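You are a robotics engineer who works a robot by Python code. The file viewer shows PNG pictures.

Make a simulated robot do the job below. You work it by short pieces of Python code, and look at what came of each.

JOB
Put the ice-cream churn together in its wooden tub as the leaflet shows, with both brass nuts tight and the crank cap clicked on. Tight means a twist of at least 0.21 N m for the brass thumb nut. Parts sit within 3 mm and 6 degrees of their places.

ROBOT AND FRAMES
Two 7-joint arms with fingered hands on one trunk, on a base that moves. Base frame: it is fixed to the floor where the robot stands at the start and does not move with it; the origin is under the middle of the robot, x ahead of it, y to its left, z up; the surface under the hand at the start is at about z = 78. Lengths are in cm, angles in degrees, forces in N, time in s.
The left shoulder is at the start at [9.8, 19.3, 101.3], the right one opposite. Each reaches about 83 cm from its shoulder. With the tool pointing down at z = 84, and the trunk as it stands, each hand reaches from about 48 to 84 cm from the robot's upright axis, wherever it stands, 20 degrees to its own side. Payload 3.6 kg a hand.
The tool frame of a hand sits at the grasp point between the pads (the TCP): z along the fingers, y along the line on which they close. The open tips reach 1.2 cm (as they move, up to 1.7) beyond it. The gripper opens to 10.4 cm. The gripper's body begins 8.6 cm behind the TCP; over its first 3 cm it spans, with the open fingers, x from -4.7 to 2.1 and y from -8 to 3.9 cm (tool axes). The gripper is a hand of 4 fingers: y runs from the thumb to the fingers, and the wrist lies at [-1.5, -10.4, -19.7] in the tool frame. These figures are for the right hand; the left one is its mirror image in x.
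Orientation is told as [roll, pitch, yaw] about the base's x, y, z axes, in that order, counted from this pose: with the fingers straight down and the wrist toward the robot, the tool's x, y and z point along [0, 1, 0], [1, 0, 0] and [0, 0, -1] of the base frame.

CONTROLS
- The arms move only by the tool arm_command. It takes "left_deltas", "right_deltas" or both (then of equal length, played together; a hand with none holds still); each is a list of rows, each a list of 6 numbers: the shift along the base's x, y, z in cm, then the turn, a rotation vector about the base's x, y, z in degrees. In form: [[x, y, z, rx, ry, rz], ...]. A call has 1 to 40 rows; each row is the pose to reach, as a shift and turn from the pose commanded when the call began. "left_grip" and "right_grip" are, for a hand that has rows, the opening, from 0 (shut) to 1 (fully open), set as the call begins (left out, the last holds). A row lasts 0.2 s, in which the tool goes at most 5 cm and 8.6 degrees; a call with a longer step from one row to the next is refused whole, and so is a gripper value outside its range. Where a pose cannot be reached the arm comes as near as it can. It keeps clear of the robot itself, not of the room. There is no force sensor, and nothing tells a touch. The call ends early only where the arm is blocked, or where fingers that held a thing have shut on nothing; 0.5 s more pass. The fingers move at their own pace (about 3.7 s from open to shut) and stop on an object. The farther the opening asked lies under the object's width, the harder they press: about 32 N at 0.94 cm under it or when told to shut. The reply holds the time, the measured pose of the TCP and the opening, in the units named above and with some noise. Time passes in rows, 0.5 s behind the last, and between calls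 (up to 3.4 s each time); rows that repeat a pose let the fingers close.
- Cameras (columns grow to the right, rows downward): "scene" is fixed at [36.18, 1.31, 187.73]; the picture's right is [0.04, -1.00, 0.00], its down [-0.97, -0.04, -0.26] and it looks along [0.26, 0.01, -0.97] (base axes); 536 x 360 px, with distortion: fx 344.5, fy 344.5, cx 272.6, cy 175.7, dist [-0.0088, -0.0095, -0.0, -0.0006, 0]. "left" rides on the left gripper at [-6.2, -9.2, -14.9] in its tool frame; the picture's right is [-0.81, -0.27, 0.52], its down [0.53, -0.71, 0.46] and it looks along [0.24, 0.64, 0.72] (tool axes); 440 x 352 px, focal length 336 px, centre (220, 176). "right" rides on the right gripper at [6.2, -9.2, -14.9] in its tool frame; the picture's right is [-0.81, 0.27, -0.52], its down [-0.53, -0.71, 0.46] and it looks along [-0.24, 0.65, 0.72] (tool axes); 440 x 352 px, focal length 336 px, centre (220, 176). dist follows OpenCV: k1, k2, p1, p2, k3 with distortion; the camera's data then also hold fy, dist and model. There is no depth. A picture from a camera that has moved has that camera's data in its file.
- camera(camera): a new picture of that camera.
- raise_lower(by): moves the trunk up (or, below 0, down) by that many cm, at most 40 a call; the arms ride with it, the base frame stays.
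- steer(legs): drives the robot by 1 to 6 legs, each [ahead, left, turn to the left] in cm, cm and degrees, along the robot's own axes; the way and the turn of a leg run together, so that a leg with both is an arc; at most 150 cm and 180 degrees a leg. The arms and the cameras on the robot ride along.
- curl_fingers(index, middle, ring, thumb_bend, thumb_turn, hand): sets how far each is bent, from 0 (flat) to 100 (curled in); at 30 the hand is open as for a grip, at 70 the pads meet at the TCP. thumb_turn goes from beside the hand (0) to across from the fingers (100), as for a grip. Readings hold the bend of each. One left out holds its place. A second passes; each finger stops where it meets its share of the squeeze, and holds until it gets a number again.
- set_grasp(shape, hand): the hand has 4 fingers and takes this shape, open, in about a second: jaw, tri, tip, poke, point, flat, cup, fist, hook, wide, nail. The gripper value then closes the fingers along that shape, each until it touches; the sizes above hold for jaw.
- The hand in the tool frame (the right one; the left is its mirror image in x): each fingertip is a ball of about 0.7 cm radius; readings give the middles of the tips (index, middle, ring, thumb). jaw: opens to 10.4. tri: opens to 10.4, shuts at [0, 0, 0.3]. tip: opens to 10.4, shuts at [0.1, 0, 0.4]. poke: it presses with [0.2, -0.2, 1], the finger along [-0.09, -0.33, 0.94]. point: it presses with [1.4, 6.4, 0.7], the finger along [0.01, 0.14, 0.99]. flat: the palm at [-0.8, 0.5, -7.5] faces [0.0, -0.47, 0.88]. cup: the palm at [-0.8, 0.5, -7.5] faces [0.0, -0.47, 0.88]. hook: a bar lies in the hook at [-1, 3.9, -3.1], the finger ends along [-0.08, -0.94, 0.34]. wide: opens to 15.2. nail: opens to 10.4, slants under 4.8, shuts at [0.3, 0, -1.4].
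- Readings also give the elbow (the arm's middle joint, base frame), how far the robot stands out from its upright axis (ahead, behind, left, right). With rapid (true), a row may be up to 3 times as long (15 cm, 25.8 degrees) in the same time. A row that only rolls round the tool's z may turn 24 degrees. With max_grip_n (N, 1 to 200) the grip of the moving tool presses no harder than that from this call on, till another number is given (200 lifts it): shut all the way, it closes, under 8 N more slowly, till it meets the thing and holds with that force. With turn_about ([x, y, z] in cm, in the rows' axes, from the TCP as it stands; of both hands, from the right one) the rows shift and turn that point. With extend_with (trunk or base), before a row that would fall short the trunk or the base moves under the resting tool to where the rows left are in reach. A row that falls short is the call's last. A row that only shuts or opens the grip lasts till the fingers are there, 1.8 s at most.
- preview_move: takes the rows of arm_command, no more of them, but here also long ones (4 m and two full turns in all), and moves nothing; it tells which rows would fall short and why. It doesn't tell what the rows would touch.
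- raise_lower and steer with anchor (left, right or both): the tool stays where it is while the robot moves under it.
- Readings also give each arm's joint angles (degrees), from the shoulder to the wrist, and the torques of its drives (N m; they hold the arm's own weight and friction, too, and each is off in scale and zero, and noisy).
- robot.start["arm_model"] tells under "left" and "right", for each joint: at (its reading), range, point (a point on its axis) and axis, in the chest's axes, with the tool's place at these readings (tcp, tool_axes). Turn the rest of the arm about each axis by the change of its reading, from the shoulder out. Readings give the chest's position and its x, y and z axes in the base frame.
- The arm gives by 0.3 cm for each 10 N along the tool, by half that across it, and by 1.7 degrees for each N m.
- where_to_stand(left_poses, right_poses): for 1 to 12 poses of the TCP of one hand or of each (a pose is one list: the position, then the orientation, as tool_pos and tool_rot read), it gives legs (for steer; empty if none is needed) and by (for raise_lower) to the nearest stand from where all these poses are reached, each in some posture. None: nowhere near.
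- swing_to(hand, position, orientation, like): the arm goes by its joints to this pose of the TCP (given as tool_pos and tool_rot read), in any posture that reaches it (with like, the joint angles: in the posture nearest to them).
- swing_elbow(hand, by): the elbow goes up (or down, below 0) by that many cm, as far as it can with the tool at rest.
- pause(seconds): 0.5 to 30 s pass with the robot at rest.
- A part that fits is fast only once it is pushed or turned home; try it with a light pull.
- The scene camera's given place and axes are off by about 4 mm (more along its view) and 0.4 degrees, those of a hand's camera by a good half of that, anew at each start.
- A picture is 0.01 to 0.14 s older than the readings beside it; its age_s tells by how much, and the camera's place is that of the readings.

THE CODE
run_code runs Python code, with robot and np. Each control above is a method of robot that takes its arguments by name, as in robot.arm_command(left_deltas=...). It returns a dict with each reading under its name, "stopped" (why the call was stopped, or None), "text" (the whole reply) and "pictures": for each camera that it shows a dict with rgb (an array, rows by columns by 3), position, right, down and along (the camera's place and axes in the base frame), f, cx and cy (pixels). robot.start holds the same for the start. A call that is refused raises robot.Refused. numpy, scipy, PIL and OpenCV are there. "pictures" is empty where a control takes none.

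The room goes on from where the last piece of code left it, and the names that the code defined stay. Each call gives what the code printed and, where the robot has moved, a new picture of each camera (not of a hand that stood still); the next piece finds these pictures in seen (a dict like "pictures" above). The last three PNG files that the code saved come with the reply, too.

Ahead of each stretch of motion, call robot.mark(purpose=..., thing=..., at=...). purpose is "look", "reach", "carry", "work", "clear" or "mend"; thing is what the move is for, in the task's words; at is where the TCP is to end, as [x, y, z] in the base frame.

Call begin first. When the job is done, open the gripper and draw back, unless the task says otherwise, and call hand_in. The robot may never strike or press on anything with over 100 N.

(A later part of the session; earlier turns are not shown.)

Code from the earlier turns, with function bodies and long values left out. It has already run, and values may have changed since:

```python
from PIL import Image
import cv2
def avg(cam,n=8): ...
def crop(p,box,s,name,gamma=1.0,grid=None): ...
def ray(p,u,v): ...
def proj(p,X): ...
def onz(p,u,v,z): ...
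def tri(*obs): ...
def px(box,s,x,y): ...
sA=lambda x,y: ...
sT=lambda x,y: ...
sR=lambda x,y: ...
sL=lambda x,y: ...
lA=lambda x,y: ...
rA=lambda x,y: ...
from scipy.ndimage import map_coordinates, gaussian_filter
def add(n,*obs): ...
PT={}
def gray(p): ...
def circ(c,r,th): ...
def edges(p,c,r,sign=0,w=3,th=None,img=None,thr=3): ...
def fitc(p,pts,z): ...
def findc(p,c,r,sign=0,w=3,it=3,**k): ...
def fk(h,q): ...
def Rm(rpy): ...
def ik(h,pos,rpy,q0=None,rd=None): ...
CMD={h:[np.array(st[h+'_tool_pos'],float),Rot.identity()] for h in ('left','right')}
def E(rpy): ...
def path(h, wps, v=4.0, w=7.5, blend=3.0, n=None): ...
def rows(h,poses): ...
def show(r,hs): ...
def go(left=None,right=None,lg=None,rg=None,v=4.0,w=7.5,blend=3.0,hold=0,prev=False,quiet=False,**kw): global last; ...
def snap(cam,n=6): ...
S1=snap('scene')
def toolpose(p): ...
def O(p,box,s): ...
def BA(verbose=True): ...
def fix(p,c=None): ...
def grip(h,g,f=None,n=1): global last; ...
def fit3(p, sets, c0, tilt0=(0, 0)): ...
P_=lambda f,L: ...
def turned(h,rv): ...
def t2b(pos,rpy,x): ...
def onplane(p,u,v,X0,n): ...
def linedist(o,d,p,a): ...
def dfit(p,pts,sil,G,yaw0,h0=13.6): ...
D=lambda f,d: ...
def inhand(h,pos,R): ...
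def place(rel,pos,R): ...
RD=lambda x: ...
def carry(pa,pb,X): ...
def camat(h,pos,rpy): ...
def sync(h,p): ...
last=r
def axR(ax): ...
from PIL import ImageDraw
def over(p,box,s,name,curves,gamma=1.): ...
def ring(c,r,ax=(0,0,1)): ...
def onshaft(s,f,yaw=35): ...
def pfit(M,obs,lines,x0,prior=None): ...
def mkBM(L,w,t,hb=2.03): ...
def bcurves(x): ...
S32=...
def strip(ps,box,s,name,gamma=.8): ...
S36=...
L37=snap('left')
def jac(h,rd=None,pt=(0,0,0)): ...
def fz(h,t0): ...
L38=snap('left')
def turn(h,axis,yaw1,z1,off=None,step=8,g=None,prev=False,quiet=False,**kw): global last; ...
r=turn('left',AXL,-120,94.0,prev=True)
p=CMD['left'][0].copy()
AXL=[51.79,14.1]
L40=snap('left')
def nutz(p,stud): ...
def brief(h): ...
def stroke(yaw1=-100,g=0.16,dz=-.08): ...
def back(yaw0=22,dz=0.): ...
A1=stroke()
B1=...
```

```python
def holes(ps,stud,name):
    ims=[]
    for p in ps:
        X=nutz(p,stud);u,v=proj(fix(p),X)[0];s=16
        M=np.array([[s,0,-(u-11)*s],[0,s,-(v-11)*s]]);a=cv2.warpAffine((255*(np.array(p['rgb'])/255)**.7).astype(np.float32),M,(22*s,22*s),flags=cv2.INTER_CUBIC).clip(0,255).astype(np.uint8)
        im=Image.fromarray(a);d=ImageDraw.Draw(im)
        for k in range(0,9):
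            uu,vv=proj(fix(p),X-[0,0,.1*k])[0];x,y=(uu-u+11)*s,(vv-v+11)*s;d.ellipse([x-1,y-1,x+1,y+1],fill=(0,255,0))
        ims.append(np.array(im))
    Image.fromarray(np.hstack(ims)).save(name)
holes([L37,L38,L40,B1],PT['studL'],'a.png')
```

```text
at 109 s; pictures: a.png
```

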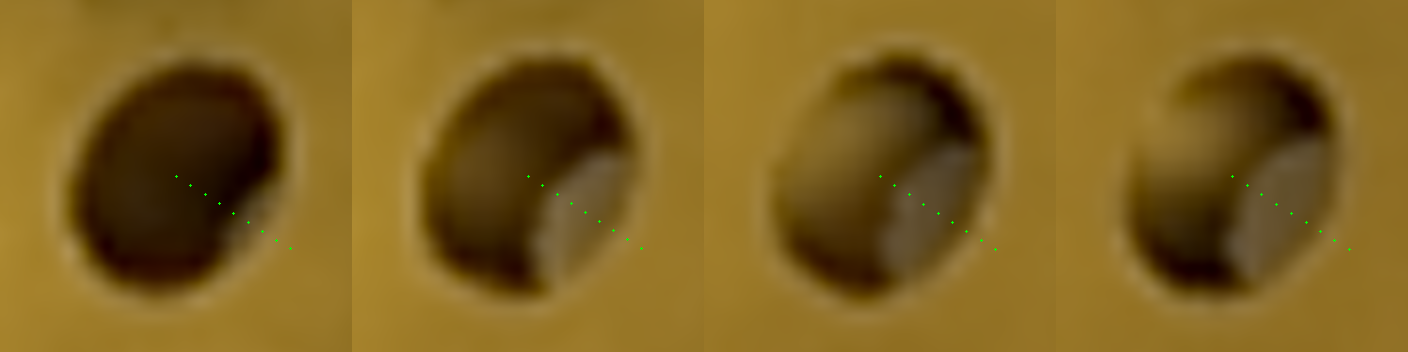

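```python
def roll(h,tgt,step,g=None):
    global last
    p0,R0_=CMD[h];a0=np.concatenate([p0,R0_.as_euler('xyz',degrees=True)]);tgt=np.array(tgt,float)
    for s in (step,8.3):
        n=int(np.ceil(abs(tgt[5]-a0[5])/s))+1;wt=np.ones(n);wt[0]=wt[-1]=.5;u=np.cumsum(wt)/wt.sum()
        PO=[a0+t*(tgt-a0) for t in u]
        try: last=robot.arm_command(**{h+'_deltas':rows(h,PO)});break
        except robot.Refused as e_: print('refused',str(e_)[:80])
    CMD[h]=[tgt[:3].copy(),E(tgt[3:])]
    if last['stopped']: print(last['text'])
def wrench(h,d):
    J=jac(h,pt=(0,0.1,.3));sg=np.array([.5,.5,.3,.3,.1,.1,.025]);pr=np.array([5,5,5,.04,.04,.5])
    A=np.vstack([J.T/sg[:,None],np.diag(1/pr)]);b=np.concatenate([d/sg,np.zeros(6)])
    return np.linalg.lstsq(A,b,rcond=None)[0]
def cycle(A,B,z,g=0.16):
    # hand stands open at A (start yaw): grip, turn to B, open
    go(left=[[A[0],A[1],z,0,0,A[2]]],lg=g,hold=3,quiet=True)
    roll('left',[B[0],B[1],z-.04,0,0,B[2]],11);brief('left');t1=np.array(last['left_joint torques']);P1=snap('left',3)
    go(left=[CMD['left'][0].copy()],lg=0.38,hold=1,quiet=True);t2=np.array(last['left_joint torques'])
    w_=wrench('left',t1-t2);print('     dtq',t1-t2,'wrench',w_)
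    return w_,P1
def rewind(A,z):
    roll('left',[A[0],A[1],z,0,0,A[2]],15);return snap('left',4)
AL=[51.7,14.1,22];BL=[51.98,14.15,-100];z=94.17;HL=[B1]
for i in range(2):
    w_,P1=cycle(AL,BL,z);z-=.045
    if w_[5]<-.12 or last['stopped']: break
    HL.append(rewind(AL,z))
holes(HL+[P1],PT['studL'],'a.png')
```

```text
114.2 [52.02, 14.23, 94.2] [0.0, -0.1, -99.7] open 2.09 tips [[-0.91, 1.79, 0.43], [0.91, 1.72, 0.43], [0.03, -1.66, 0.3]] 
     q [127.4, 45.9, -67.2, 87.5, 120.0, -91.0, -51.4] tq [11.31, 0.81, 4.59, -1.03, 0.06, 0.49, 0.1]
     dtq [ 0.1   1.21 -0.11 -0.95 -0.75 -0.09 -0.06] wrench [ 2.23  2.69 -0.26  0.    0.    0.05]
   123.9 [51.95, 14.26, 94.27] [0.1, -0.4, -99.9] open 2.06 tips [[-0.91, 1.72, 0.31], [0.82, 1.58, 0.38], [-0.17, -1.8, 0.33]] 
     q [127.9, 46.0, -67.4, 87.7, 120.4, -90.9, -51.6] tq [10.95, 0.09, 4.08, -0.48, -0.16, 0.16, 0.06]
     dtq [-0.47  0.29 -0.75 -0.32 -0.98 -0.37 -0.05] wrench [ 1.59  2.65 -2.5   0.02 -0.01  0.06]
at 128 s; pictures: scene, a.png
```

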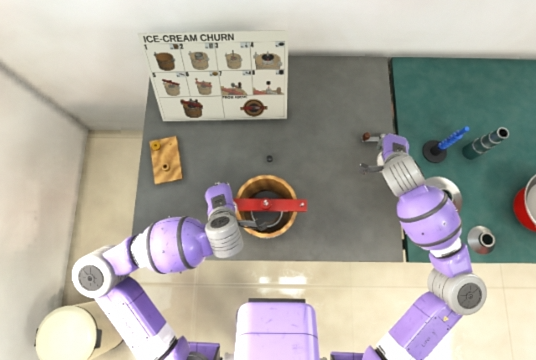

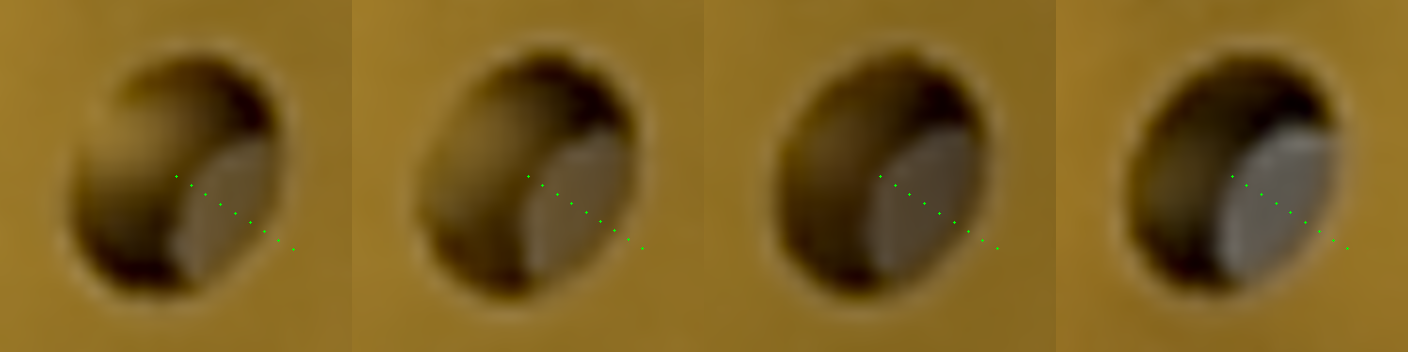

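```python
BL=[51.92,14.08,-100];HL=HL[-1:]
for i in range(2):
    w_,P1=cycle(AL,BL,z);z-=.04
    if w_[5]<-.1 or last['stopped']: break
    HL.append(rewind(AL,z))
holes(HL+[P1],PT['studL'],'a.png')
```

```text
133.2 [51.96, 14.24, 94.17] [-0.1, 0.1, -99.8] open 2.1 tips [[-0.85, 1.7, 0.45], [0.88, 1.56, 0.28], [-0.11, -1.78, 0.21]] 
     q [129.5, 46.2, -69.6, 87.8, 121.2, -90.1, -51.7] tq [11.61, -0.69, 4.66, -0.16, 0.72, 0.74, 0.17]
     dtq [ 0.37 -0.61 -0.09  0.21 -0.06  0.23  0.05] wrench [ 0.44 -1.   -0.31  0.01 -0.    0.08]
   142.3 [51.91, 14.17, 94.04] [0.0, -0.4, -100.0] open 2.14 tips [[-0.89, 1.7, 0.43], [0.94, 1.62, 0.31], [-0.01, -1.65, 0.27]] 
     q [128.3, 46.3, -68.8, 87.8, 121.0, -90.2, -52.1] tq [10.82, -1.12, 4.26, -0.38, 0.68, 0.55, 0.09]
     dtq [-0.45 -1.09 -0.5   0.04 -0.1   0.03 -0.07] wrench [ 0.34 -0.89 -1.64  0.01  0.   -0.06]
at 146 s; pictures: scene, a.png
```

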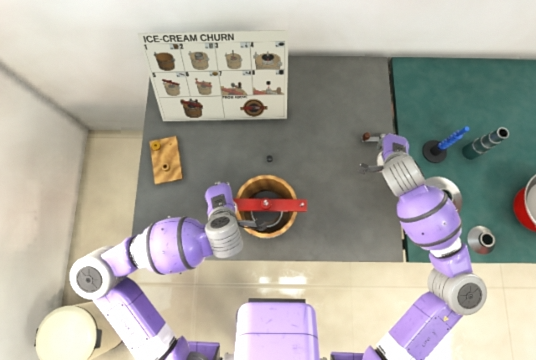

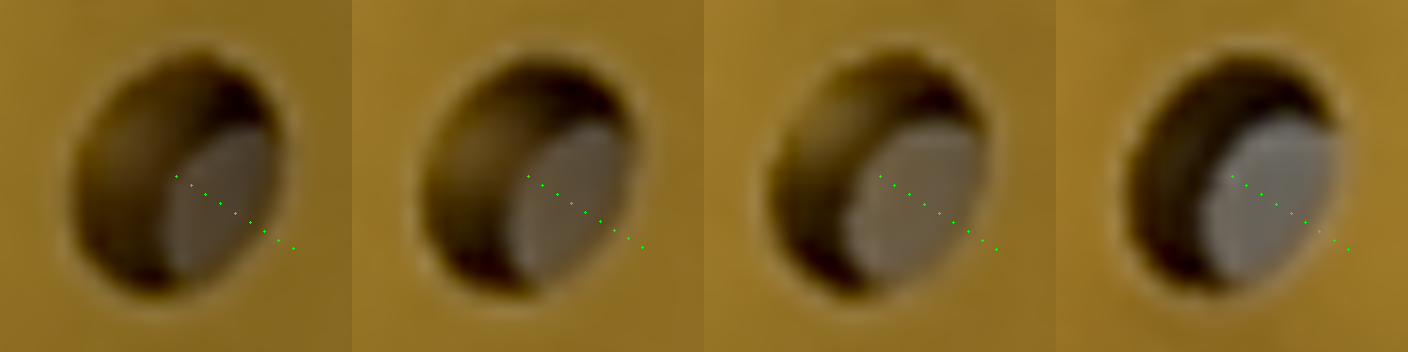

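```python
HL=HL[-1:]
for i in range(2):
    w_,P1=cycle(AL,BL,z);z-=.03
    if w_[5]<-.1 or last['stopped']: break
    HL.append(rewind(AL,z))
holes(HL+[P1],PT['studL'],'a.png')
```

```text
151.1 [51.95, 14.17, 94.12] [-0.1, -0.4, -99.7] open 1.99 tips [[-0.92, 1.67, 0.38], [0.84, 1.57, 0.27], [0.01, -1.81, 0.19]] 
     q [131.0, 46.7, -71.9, 87.8, 122.7, -89.0, -52.3] tq [10.9, -0.89, 3.91, 0.04, 0.5, 0.22, 0.14]
     dtq [-0.52 -0.06 -0.92  0.54 -0.31 -0.26  0.04] wrench [-0.5   0.4  -2.46  0.01 -0.01  0.06]
   160.0 [52.06, 14.18, 94.05] [0.1, -0.3, -99.9] open 2.1 tips [[-0.82, 1.72, 0.42], [0.93, 1.74, 0.3], [0.01, -1.77, 0.28]] 
     q [128.5, 46.6, -70.0, 88.1, 121.2, -89.2, -52.4] tq [11.38, -0.88, 4.75, -0.54, 0.78, 0.6, 0.13]
     dtq [ 0.26 -0.78  0.17 -0.16 -0.05  0.09 -0.03] wrench [ 0.53 -0.32  0.21  0.01  0.   -0.02]
at 164 s; pictures: scene, a.png
```

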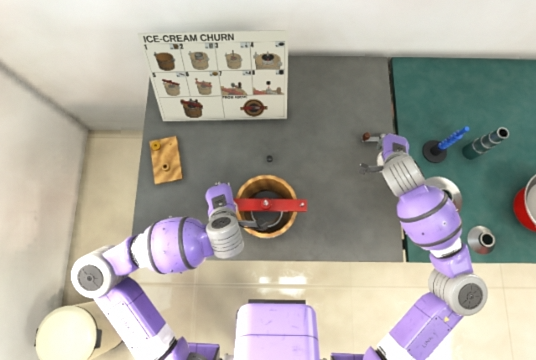

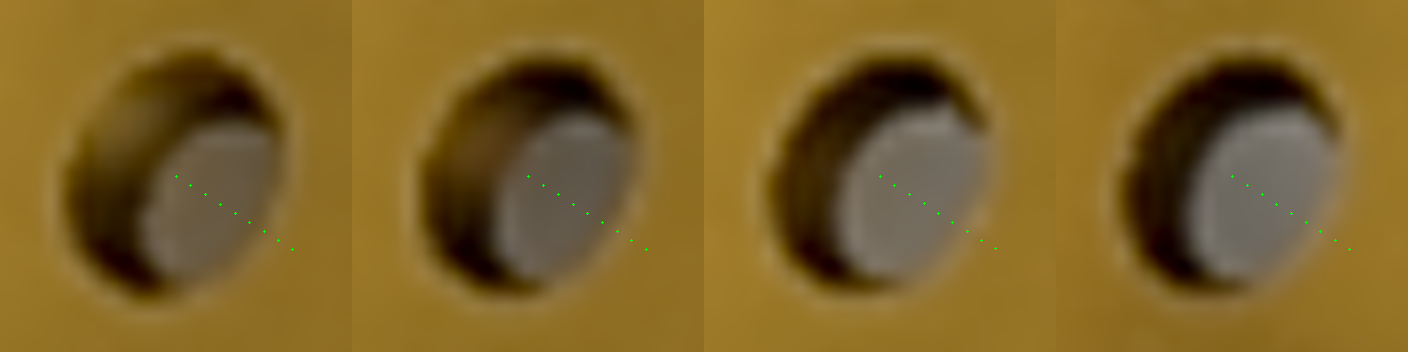

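```python
HL=HL[-1:];print(z,nutz(HL[0],PT['studL']))
for i in range(2):
    w_,P1=cycle(AL,BL,z);z-=.03
    if w_[5]<-.1 or last['stopped']: break
    HL.append(rewind(AL,z))
holes(HL+[P1],PT['studL'],'a.png');strip([HL[-1],P1],(185,185,285,300),7,'b.png')
```

```text
93.93999999999998 [51.73 14.18 94.32]
   169.1 [52.02, 14.29, 93.87] [-0.1, -0.3, -99.7] open 2.18 tips [[-0.95, 1.84, 0.3], [0.87, 1.79, 0.26], [-0.1, -1.75, 0.24]] 
     q [127.3, 46.3, -69.0, 87.9, 120.3, -89.6, -52.3] tq [10.52, -0.69, 4.6, -0.57, 0.47, 1.2, 0.09]
     dtq [-0.86 -0.55  0.01 -0.27 -0.32  0.69 -0.01] wrench [ 2.53 -2.05 -1.4  -0.   -0.    0.11]
   177.8 [51.99, 14.09, 93.96] [0.1, -0.1, -99.9] open 1.87 tips [[-0.97, 1.61, 0.34], [1.0, 1.45, 0.42], [0.01, -1.85, 0.28]] 
     q [128.6, 46.5, -70.4, 88.2, 121.1, -89.1, -52.2] tq [11.79, -0.59, 4.55, -0.47, 0.42, 0.76, 0.12]
     dtq [ 0.71 -0.16 -0.18  0.13 -0.38  0.22  0.  ] wrench [ 1.39 -0.07 -0.44  0.01 -0.01  0.07]
at 182 s; pictures: scene, a.png, b.png
```

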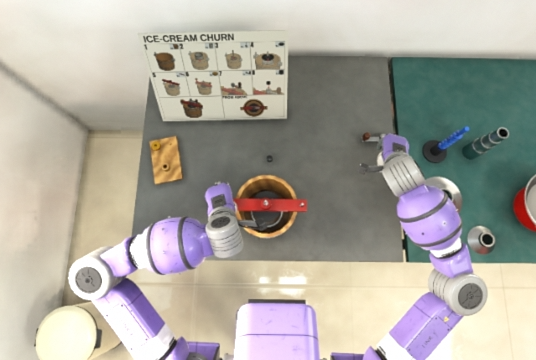

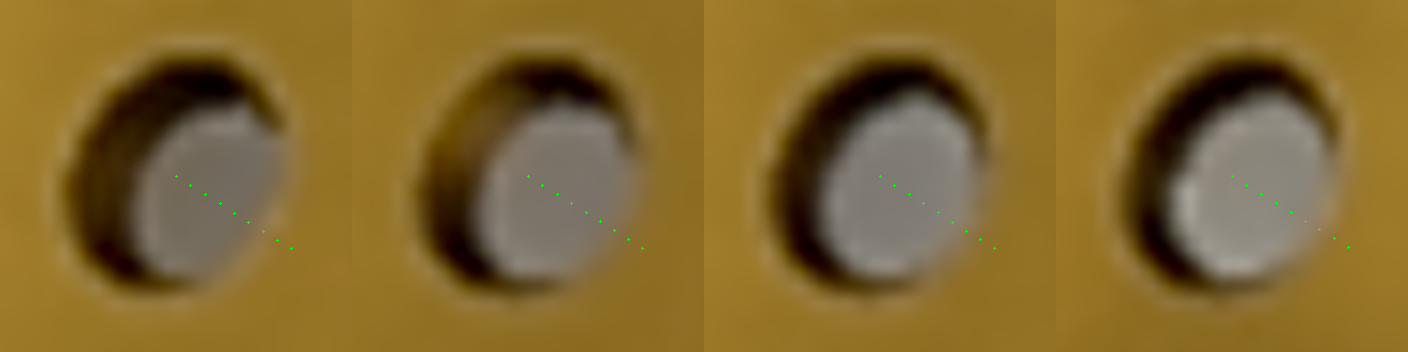

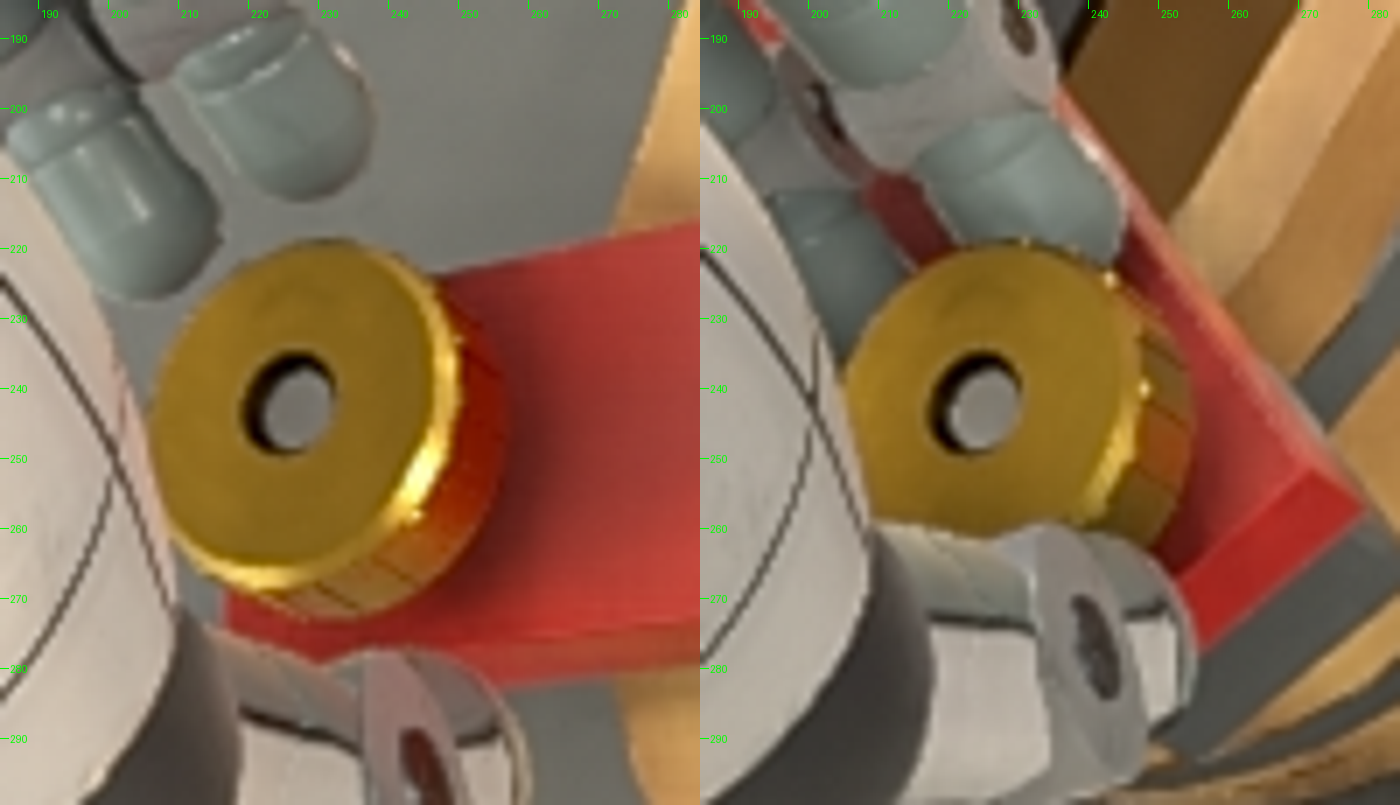

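```python
HL=HL[-1:]
def half(A,B,z,g=0.16,step=11):
    go(left=[[A[0],A[1],z,0,0,A[2]]],lg=g,hold=3,quiet=True);brief('left');P0=snap('left',4)
    roll('left',[B[0],B[1],z-.03,0,0,B[2]],step);brief('left');return P0,snap('left',4)
TFREE=np.array([11.25,-0.35,4.72,-0.4,0.81,0.52,0.125])
P0,P1=half(AL,BL,93.86);print(wrench('left',np.array(last['left_joint torques'])-TFREE))
holes(HL+[P1],PT['studL'],'a.png');strip([P0,P1],(185,185,285,300),7,'b.png')
```

```text
183.9 [51.86, 14.11, 93.97] [0.1, -0.2, 22.0] open 1.98 tips [[-0.9, 1.64, 0.38], [1.0, 1.68, 0.25], [0.05, -1.79, 0.32]] 
     q [144.9, 44.3, -86.7, 120.9, 71.8, -101.6, 94.0] tq [9.75, -0.78, 4.3, -2.36, -1.33, 0.22, 0.2]
   187.0 [52.01, 14.19, 93.85] [0.0, 0.0, -99.9] open 2.12 tips [[-0.85, 1.74, 0.37], [1.03, 1.58, 0.21], [-0.01, -1.75, 0.17]] 
     q [129.3, 46.8, -71.7, 88.0, 121.8, -88.5, -53.0] tq [10.57, -0.9, 4.0, 0.12, 0.68, 0.25, 0.18]
[-0.99 -0.07 -2.14  0.01 -0.    0.04]
at 187 s; pictures: scene, left, a.png, b.png
```

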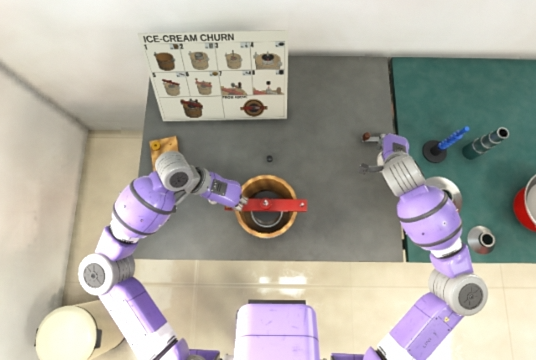

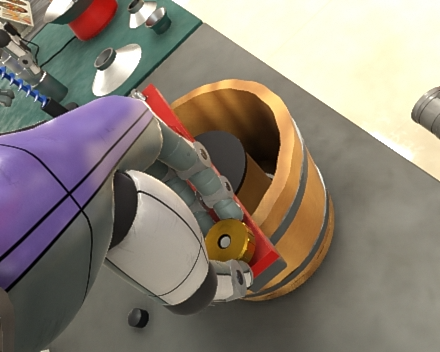

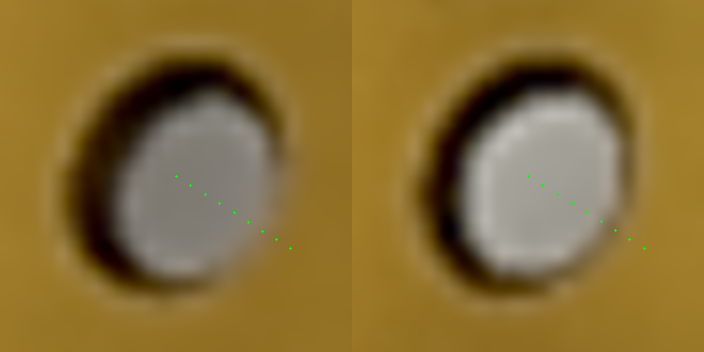

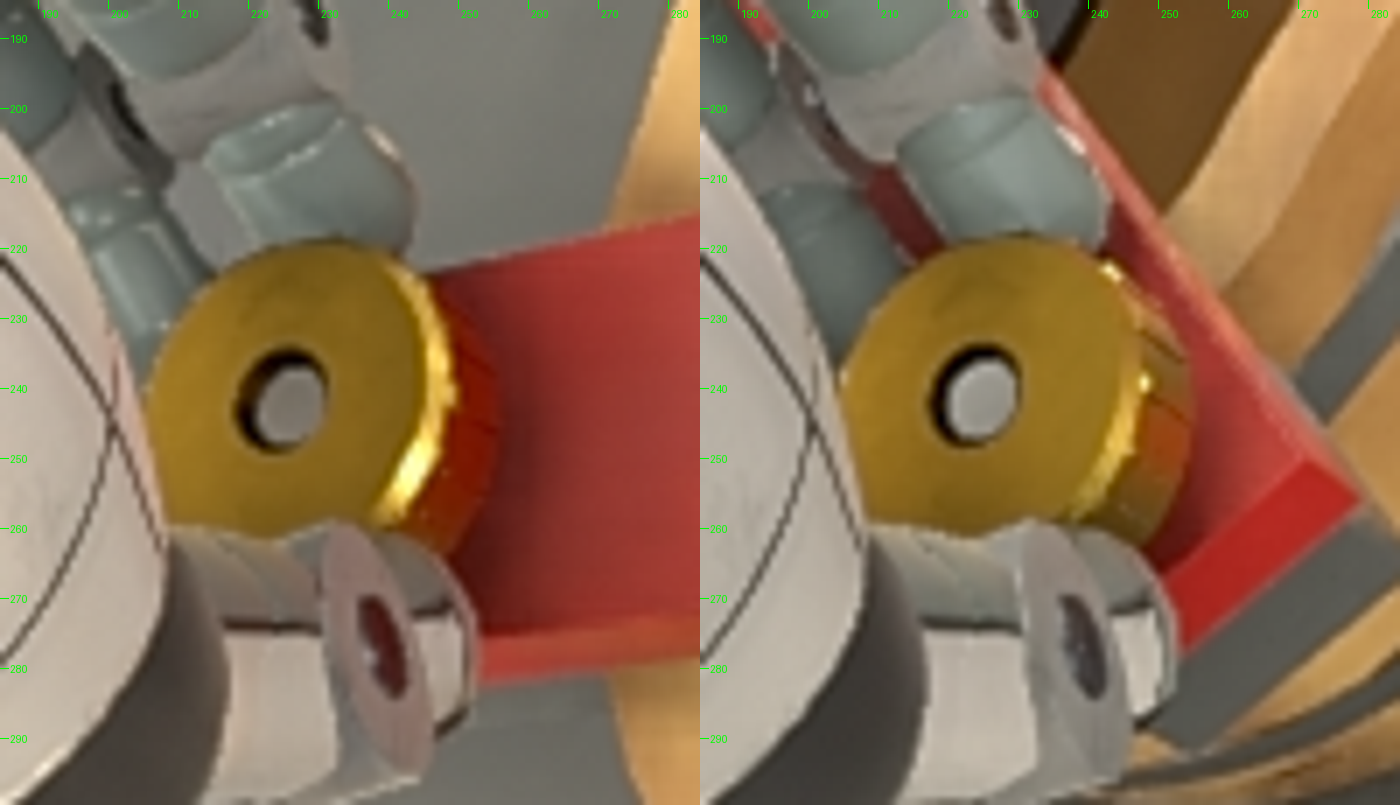

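```python
def again(A,B,z,g=0.16,step=11):
    go(left=[CMD['left'][0].copy()],lg=0.38,hold=1,quiet=True);print('free',last['left_joint torques'])
    roll('left',[A[0],A[1],z,0,0,A[2]],15)
    P0,P1=half(A,B,z,g,step);w_=wrench('left',np.array(last['left_joint torques'])-TFREE);print('wrench',w_)
    return P0,P1,w_
HE=[P1]
P0,P1,w_=again(AL,BL,93.86);HE.append(P1)
holes(HE,PT['studL'],'a.png');strip([P0,P1],(185,185,285,300),7,'b.png')
```

```text
free [10.57, -0.57, 4.2, -0.7, 0.46, 0.29, 0.16]
   193.1 [51.74, 14.07, 93.99] [-0.2, 0.0, 22.0] open 1.91 tips [[-0.88, 1.72, 0.51], [0.97, 1.57, 0.28], [0.04, -1.74, 0.37]] 
     q [145.7, 44.4, -87.7, 120.9, 72.3, -100.8, 94.4] tq [10.22, -1.07, 4.27, -3.21, -1.29, -0.05, 0.12]
   196.1 [52.01, 14.22, 93.88] [0.1, 0.0, -100.0] open 2.08 tips [[-0.9, 1.85, 0.4], [0.94, 1.59, 0.38], [-0.09, -1.69, 0.34]] 
     q [130.8, 47.1, -73.4, 88.2, 122.7, -87.8, -53.4] tq [11.44, -0.7, 4.69, -0.47, 0.83, 0.26, 0.16]
wrench [-0.77  0.71  0.18  0.01  0.    0.01]
at 196 s; pictures: scene, a.png, b.png
```

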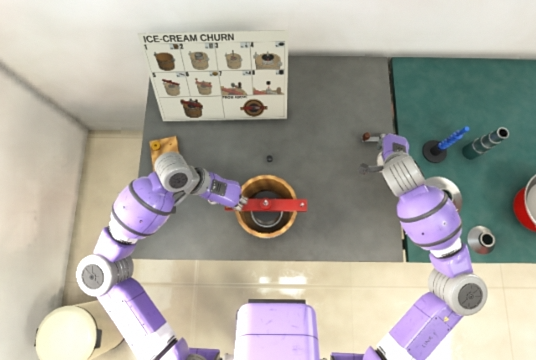

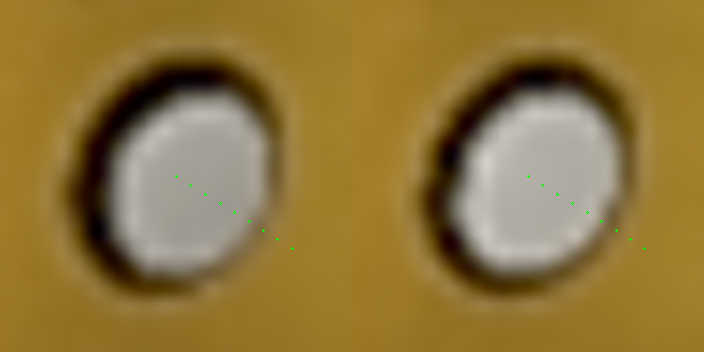

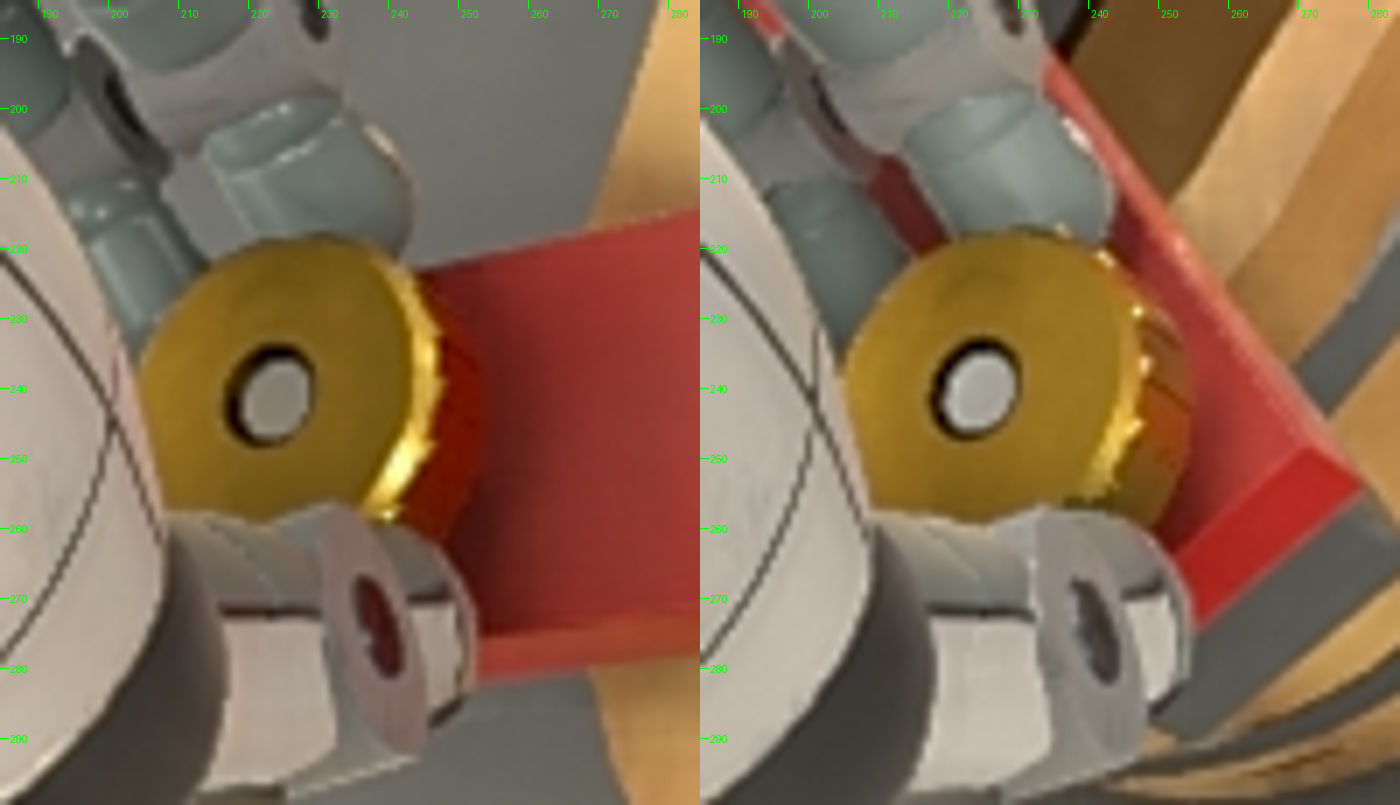

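```python
def tubpos():
    S=snap('scene',8);a=np.array(S['rgb'],float)
    return findc(S,[52.1,4.1,91.2],8.9,-1,th=np.r_[np.arange(-65,10,3),np.arange(130,245,3)],img=a[...,0]-a[...,2])[0]
a=np.array(S32['rgb'],float);print(tubpos(),findc(S32,[52.1,4.1,91.2],8.9,-1,th=np.r_[np.arange(-65,10,3),np.arange(130,245,3)],img=a[...,0]-a[...,2])[0])
P0,P1,w_=again(AL,BL,93.84);HE.append(P1)
holes(HE,PT['studL'],'a.png');strip([P0,P1],(185,185,285,300),7,'b.png')
```

```text
[52.08  4.15  8.88] [52.07  4.14  8.89]
free [10.89, -0.57, 4.66, -0.7, 0.65, 0.43, 0.14]
   202.2 [51.62, 14.25, 93.88] [0.0, -0.1, 21.9] open 2.06 tips [[-0.88, 1.77, 0.39], [0.95, 1.58, 0.29], [-0.03, -1.79, 0.27]] 
     q [146.7, 44.5, -89.2, 121.2, 72.6, -99.9, 94.7] tq [9.56, -0.81, 4.26, -2.98, -1.14, 0.02, 0.1]
   205.3 [52.4, 14.22, 93.9] [0.4, -0.2, -99.1] open 1.75 tips [[-0.73, 2.02, 0.38], [0.87, 1.13, 0.24], [0.32, -1.41, 0.15]] 
     q [132.0, 47.1, -74.7, 87.6, 123.2, -87.0, -53.3] tq [10.53, -1.72, 3.88, 1.85, 2.69, -1.37, 0.29]
wrench [-10.82  -0.01  -0.11  -0.     0.01  -0.31]
at 205 s; pictures: scene, left, a.png, b.png
```

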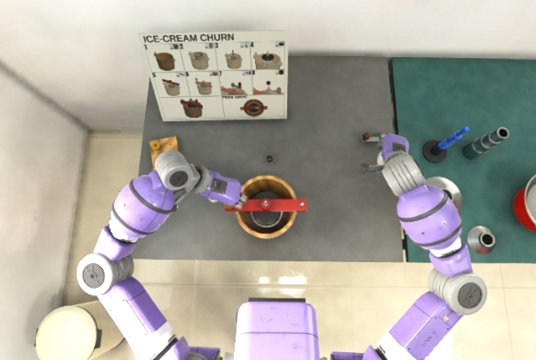

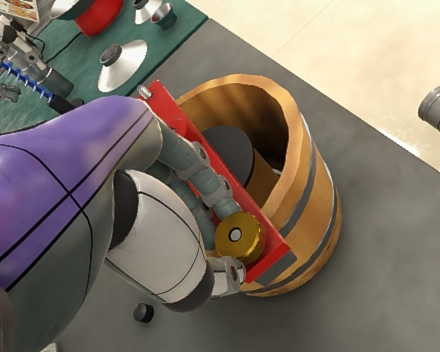

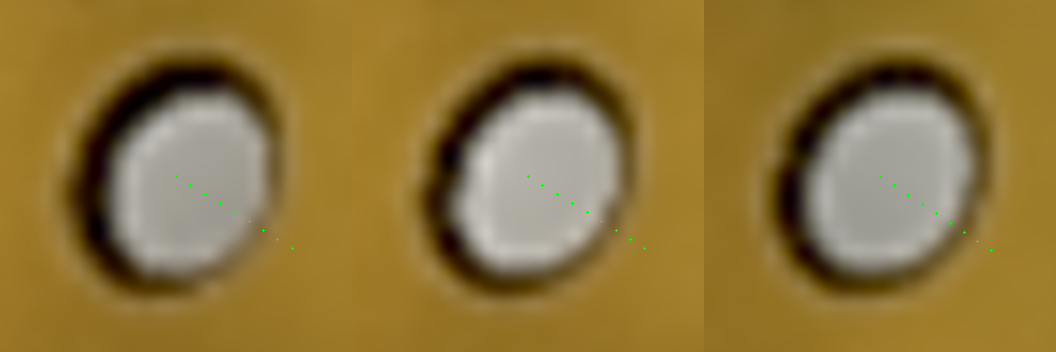

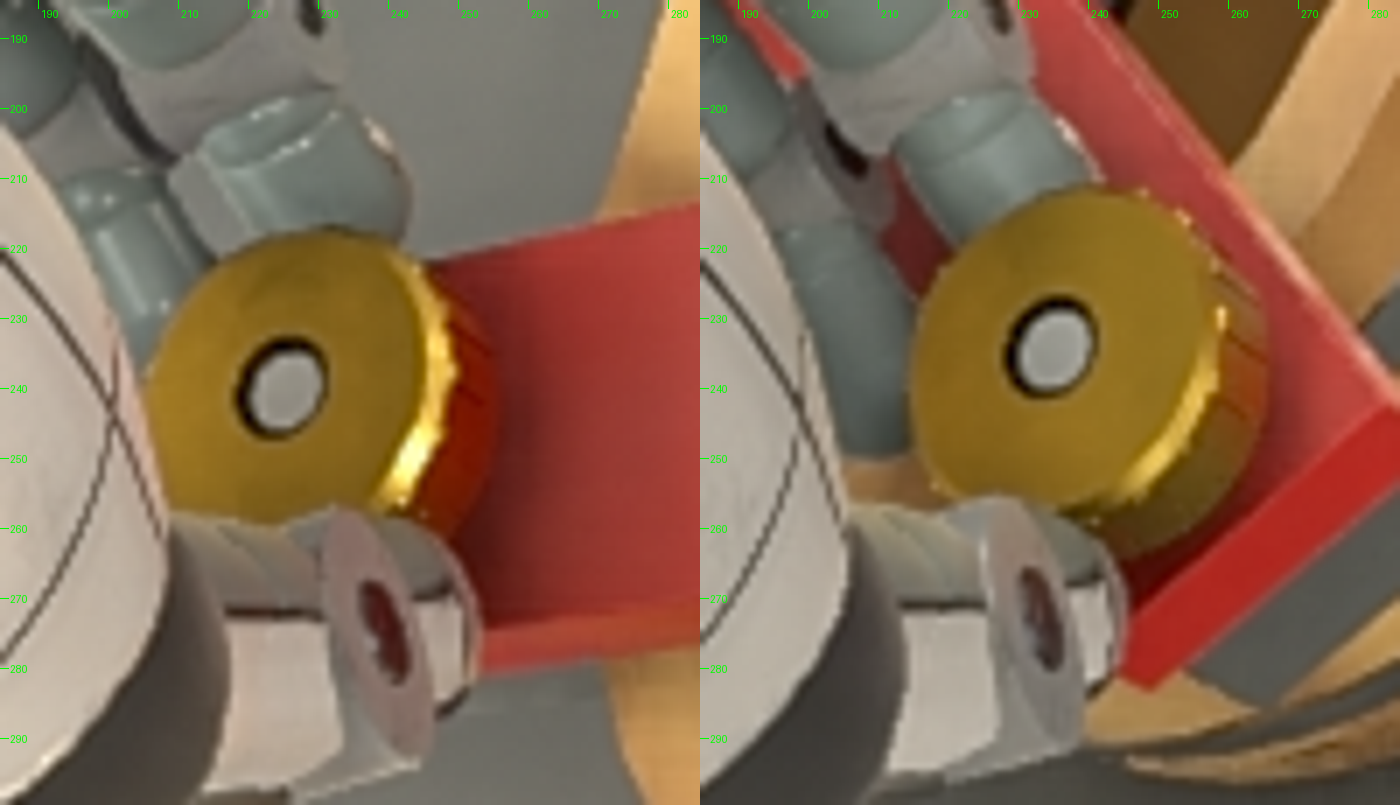

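```python
t1=np.array(last['left_joint torques'])
go(left=[CMD['left'][0].copy()],lg=0.38,hold=1,quiet=True);t2=np.array(last['left_joint torques']);print('free',t2,wrench('left',t1-t2));brief('left')
roll('left',[51.85,14.08,93.84,0,0,-68],12);brief('left');T1=np.array(last['left_joint torques'])
print('tub',tubpos())
Q0=snap('left');print(nutz(Q0,PT['studL']));X=nutz(Q0,PT['studL']);print(proj(fix(Q0),X),onz(fix(Q0),*proj(fix(Q0),X)[0],94.05))
crop(Q0,(150,60,380,320),4,'b.png',grid=10)
```

```text
free [10.77 -0.6   4.69 -0.4   0.72  0.53  0.14] [-10.97   0.2    0.53  -0.     0.01  -0.34]
   207.0 [52.01, 14.04, 93.93] [-0.1, -0.1, -99.6] open 3.95 tips [[-0.93, 2.61, 0.39], [0.89, 2.68, 0.42], [0.03, -2.82, 0.32]] 
     q [132.0, 47.1, -74.8, 87.9, 123.4, -87.4, -53.2] tq [10.77, -0.6, 4.69, -0.4, 0.72, 0.53, 0.14]
   208.1 [51.91, 14.2, 93.88] [0.3, 0.1, -67.8] open 3.95 tips [[-0.93, 2.61, 0.39], [0.89, 2.68, 0.42], [0.03, -2.82, 0.32]] 
     q [135.4, 55.9, -78.3, 103.8, 110.3, -71.6, -18.2] tq [10.1, -1.22, 5.26, -1.39, 0.28, 0.7, 0.15]
tub [52.    4.2   8.87]
[51.73 14.09 93.77]
[[228.22 242.03]] [51.56 14.21 94.05]
at 208 s; pictures: scene, left, b.png
```

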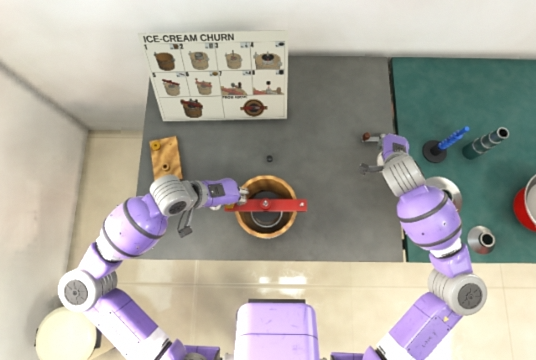

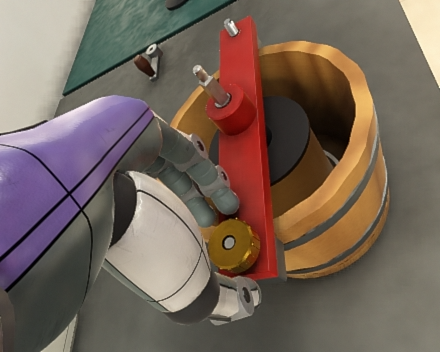

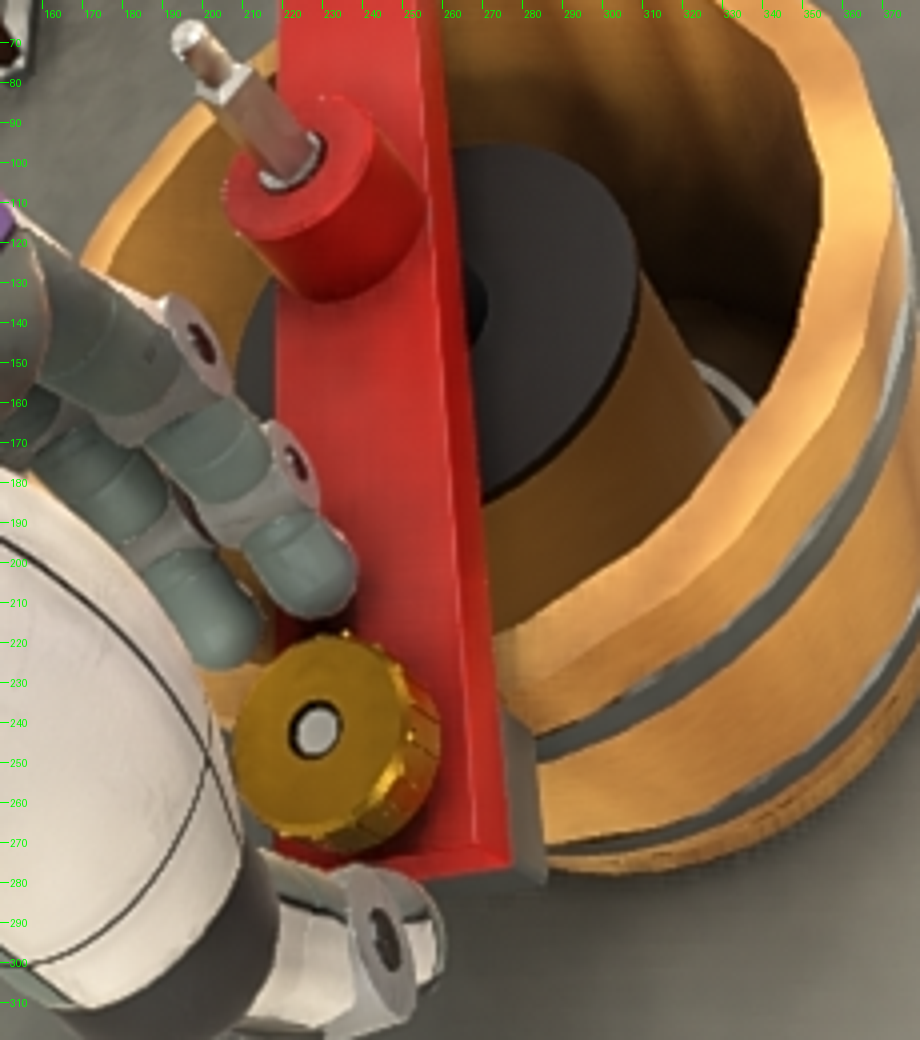

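```python
def snug(xy,z,yaw0,T0_,steps=4,d=6):
    go(left=[[xy[0],xy[1],z,0,0,yaw0]],lg=0.10,hold=4,quiet=True);brief('left');print('   w',wrench('left',np.array(last['left_joint torques'])-T0_));Q=[snap('left',4)]
    for i in range(steps):
        go(left=[[xy[0],xy[1],z,0,0,yaw0-d*(i+1)]],w=3,quiet=True);brief('left');w_=wrench('left',np.array(last['left_joint torques'])-T0_);print('   w',w_);Q.append(snap('left',4))
        if w_[5]<-.33: break
    return Q
Q=snug([51.7,14.2],93.82,-68,T1)
strip([Q[0],Q[len(Q)//2],Q[-1]],(195,195,275,290),7,'a.png')
```

```text
209.5 [51.63, 14.33, 93.78] [0.3, 0.0, -67.9] open 2.04 tips [[-0.79, 1.76, 0.34], [0.86, 1.59, 0.26], [-0.04, -1.68, 0.26]] 
     q [135.3, 56.3, -78.1, 104.2, 110.5, -71.6, -18.5] tq [10.43, -1.93, 5.24, -1.5, 0.29, 1.1, 0.13]
   w [ 1.25 -1.61 -0.15 -0.    0.   -0.03]
   210.8 [51.65, 14.32, 93.79] [-0.3, -0.1, -73.7] open 1.88 tips [[-0.69, 1.85, 0.37], [1.02, 1.54, 0.29], [-0.12, -1.6, 0.18]] 
     q [134.8, 55.2, -78.9, 101.2, 114.4, -72.8, -26.1] tq [9.69, -1.91, 4.47, -1.06, 0.88, 0.55, 0.11]
   w [-1.7  -1.46 -1.12 -0.01  0.01 -0.15]
   212.1 [51.99, 14.34, 93.83] [0.3, -0.2, -79.3] open 1.81 tips [[-0.96, 1.75, 0.43], [0.89, 1.4, 0.22], [0.26, -1.66, 0.21]] 
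     q [133.8, 53.8, -77.6, 98.6, 116.7, -75.3, -32.7] tq [9.77, -1.74, 4.72, 0.91, 2.21, 0.1, 0.19]
   w [-7.17 -2.96  0.46 -0.02  0.01 -0.33]
   213.1 [51.94, 14.29, 93.84] [0.1, -0.2, -85.1] open 1.84 tips [[-0.89, 1.96, 0.39], [1.09, 1.25, 0.17], [-0.05, -1.58, 0.24]] 
     q [132.9, 52.1, -76.6, 95.4, 119.0, -78.4, -39.1] tq [9.84, -1.8, 4.49, 0.97, 2.35, -0.38, 0.17]
   w [-8.67 -1.98  0.51 -0.02  0.01 -0.4 ]
at 213 s; pictures: scene, left, a.png
```

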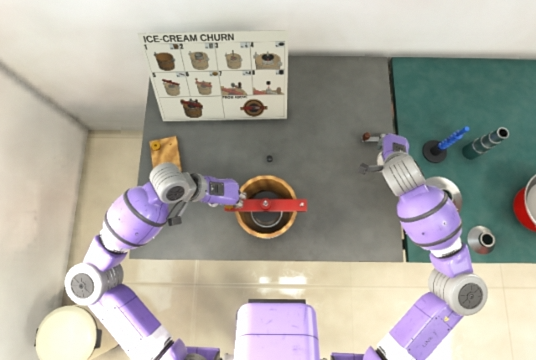

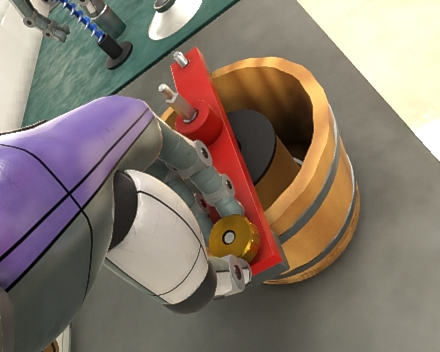

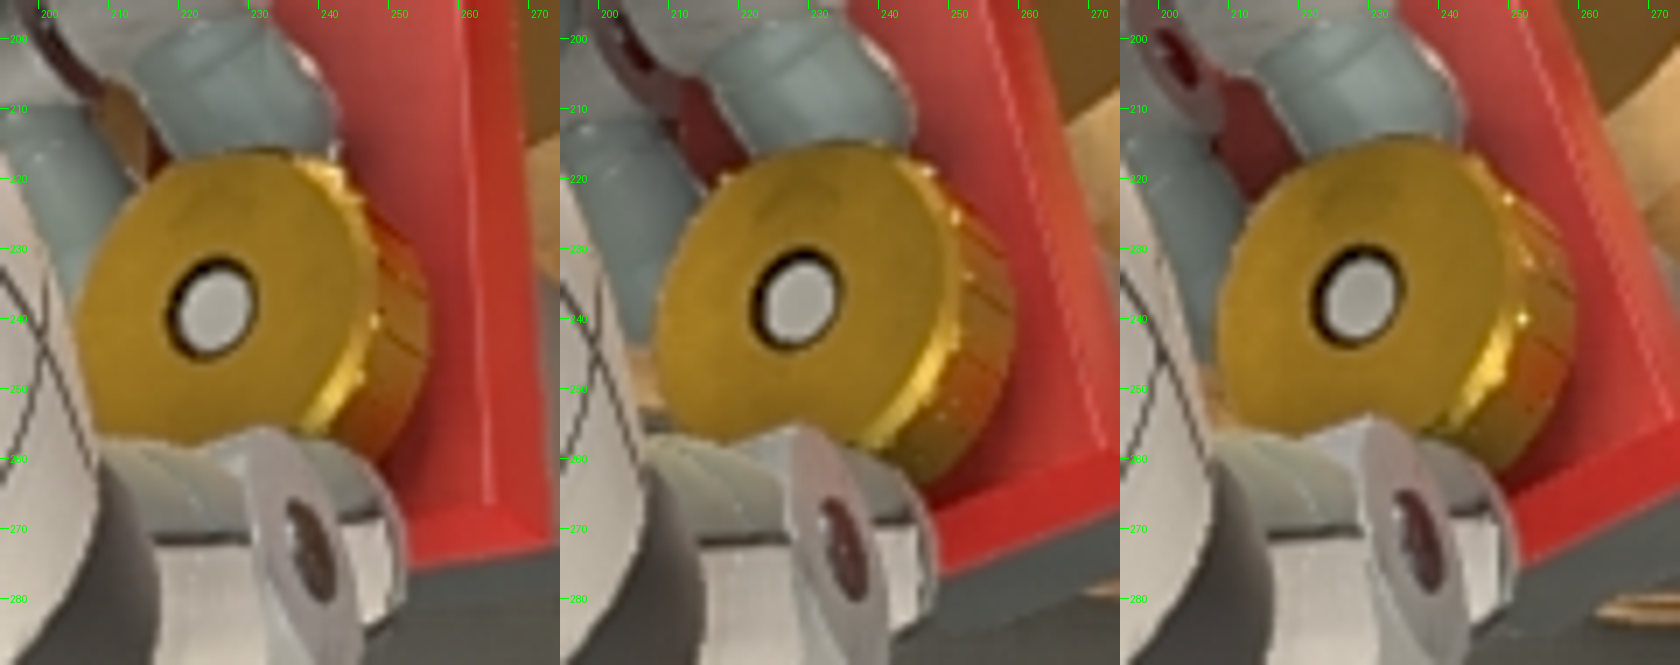

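```python
t1=np.array(last['left_joint torques']);p=CMD['left'][0].copy()
robot.mark(purpose='clear',thing='brass nut',at=list(p+[0,0,4]))
go(left=[p],lg=0.42,hold=1,quiet=True);t2=np.array(last['left_joint torques']);print('free',t2,wrench('left',t1-t2))
def dark(p,u,v,r=2):
    g=gray(p);ui,vi=int(round(u)),int(round(v));w_=g[vi-r:vi+r+1,ui-r:ui+r+1];w_=np.clip(np.median(w_)-w_,0,None);yy,xx=np.mgrid[-r:r+1,-r:r+1]
    return ui+(w_*xx).sum()/w_.sum(),vi+(w_*yy).sum()/w_.sum()
n2=PT['nutL']+onz(fix(S36),*dark(S36,155,145),80.5)-onz(fix(S1),*dark(S1,155,145),80.5);print(n2)
robot.mark(purpose='reach',thing='second brass nut',at=[n2[0],n2[1]-.1,80.35])
W=[list(p+[0,0,3.5])+[0,0,-80],[66,34,95,0,0,-10],[n2[0]-.03,n2[1]-.1,85.3,0,0,12]]
r=go(left=W,prev=True)
if 'every row is in reach' in r['text']:
    go(left=W,v=3.5,w=7.5,blend=4)
    L41=snap('left');S41=snap('scene');print(toolpose(L41))
    crop(L41,(170,170,340,330),6,'a.png',grid=10);crop(S41,(215,160,315,245),10,'c.png',grid=10,gamma=.7)
```

```text
free [10.56 -0.71  4.87 -0.99  0.63  0.67  0.16] [-7.59 -1.46  0.37 -0.01  0.01 -0.36]
[72.12 41.64 80.54]
every row is in reach
left fingertips at the last pose, as now bent (base frame): [[75.2, 41.5, 84.9], [74.8, 43.1, 84.9], [71.0, 43.9, 90.8], [69.2, 41.0, 85.0]]
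t 218.3 stopped None chest [8.14, 0.0, 103.16]
left [72.11, 41.8, 85.27] [-0.4, 0.0, 12.3] cmd [72.09 41.54 85.3 ] open 4.51 bend [54.0, 54.0, 95.0, 52.0, 100.0] 
  tips [[-0.88, 2.91, 0.47], [0.94, 2.82, 0.38], [2.51, -0.71, -5.51], [-0.04, -2.98, 0.33]] 
  q [129.3, 48.4, -87.9, 53.0, 77.3, -58.7, 19.9] tq [12.34, -1.02, 3.59, -0.09, -0.16, 0.88, 0.11]
(array([72.22, 42.1 , 85.3 ]), array([-0.32, -0.21, 12.11]))
at 218 s; pictures: scene, left, a.png, c.png
```

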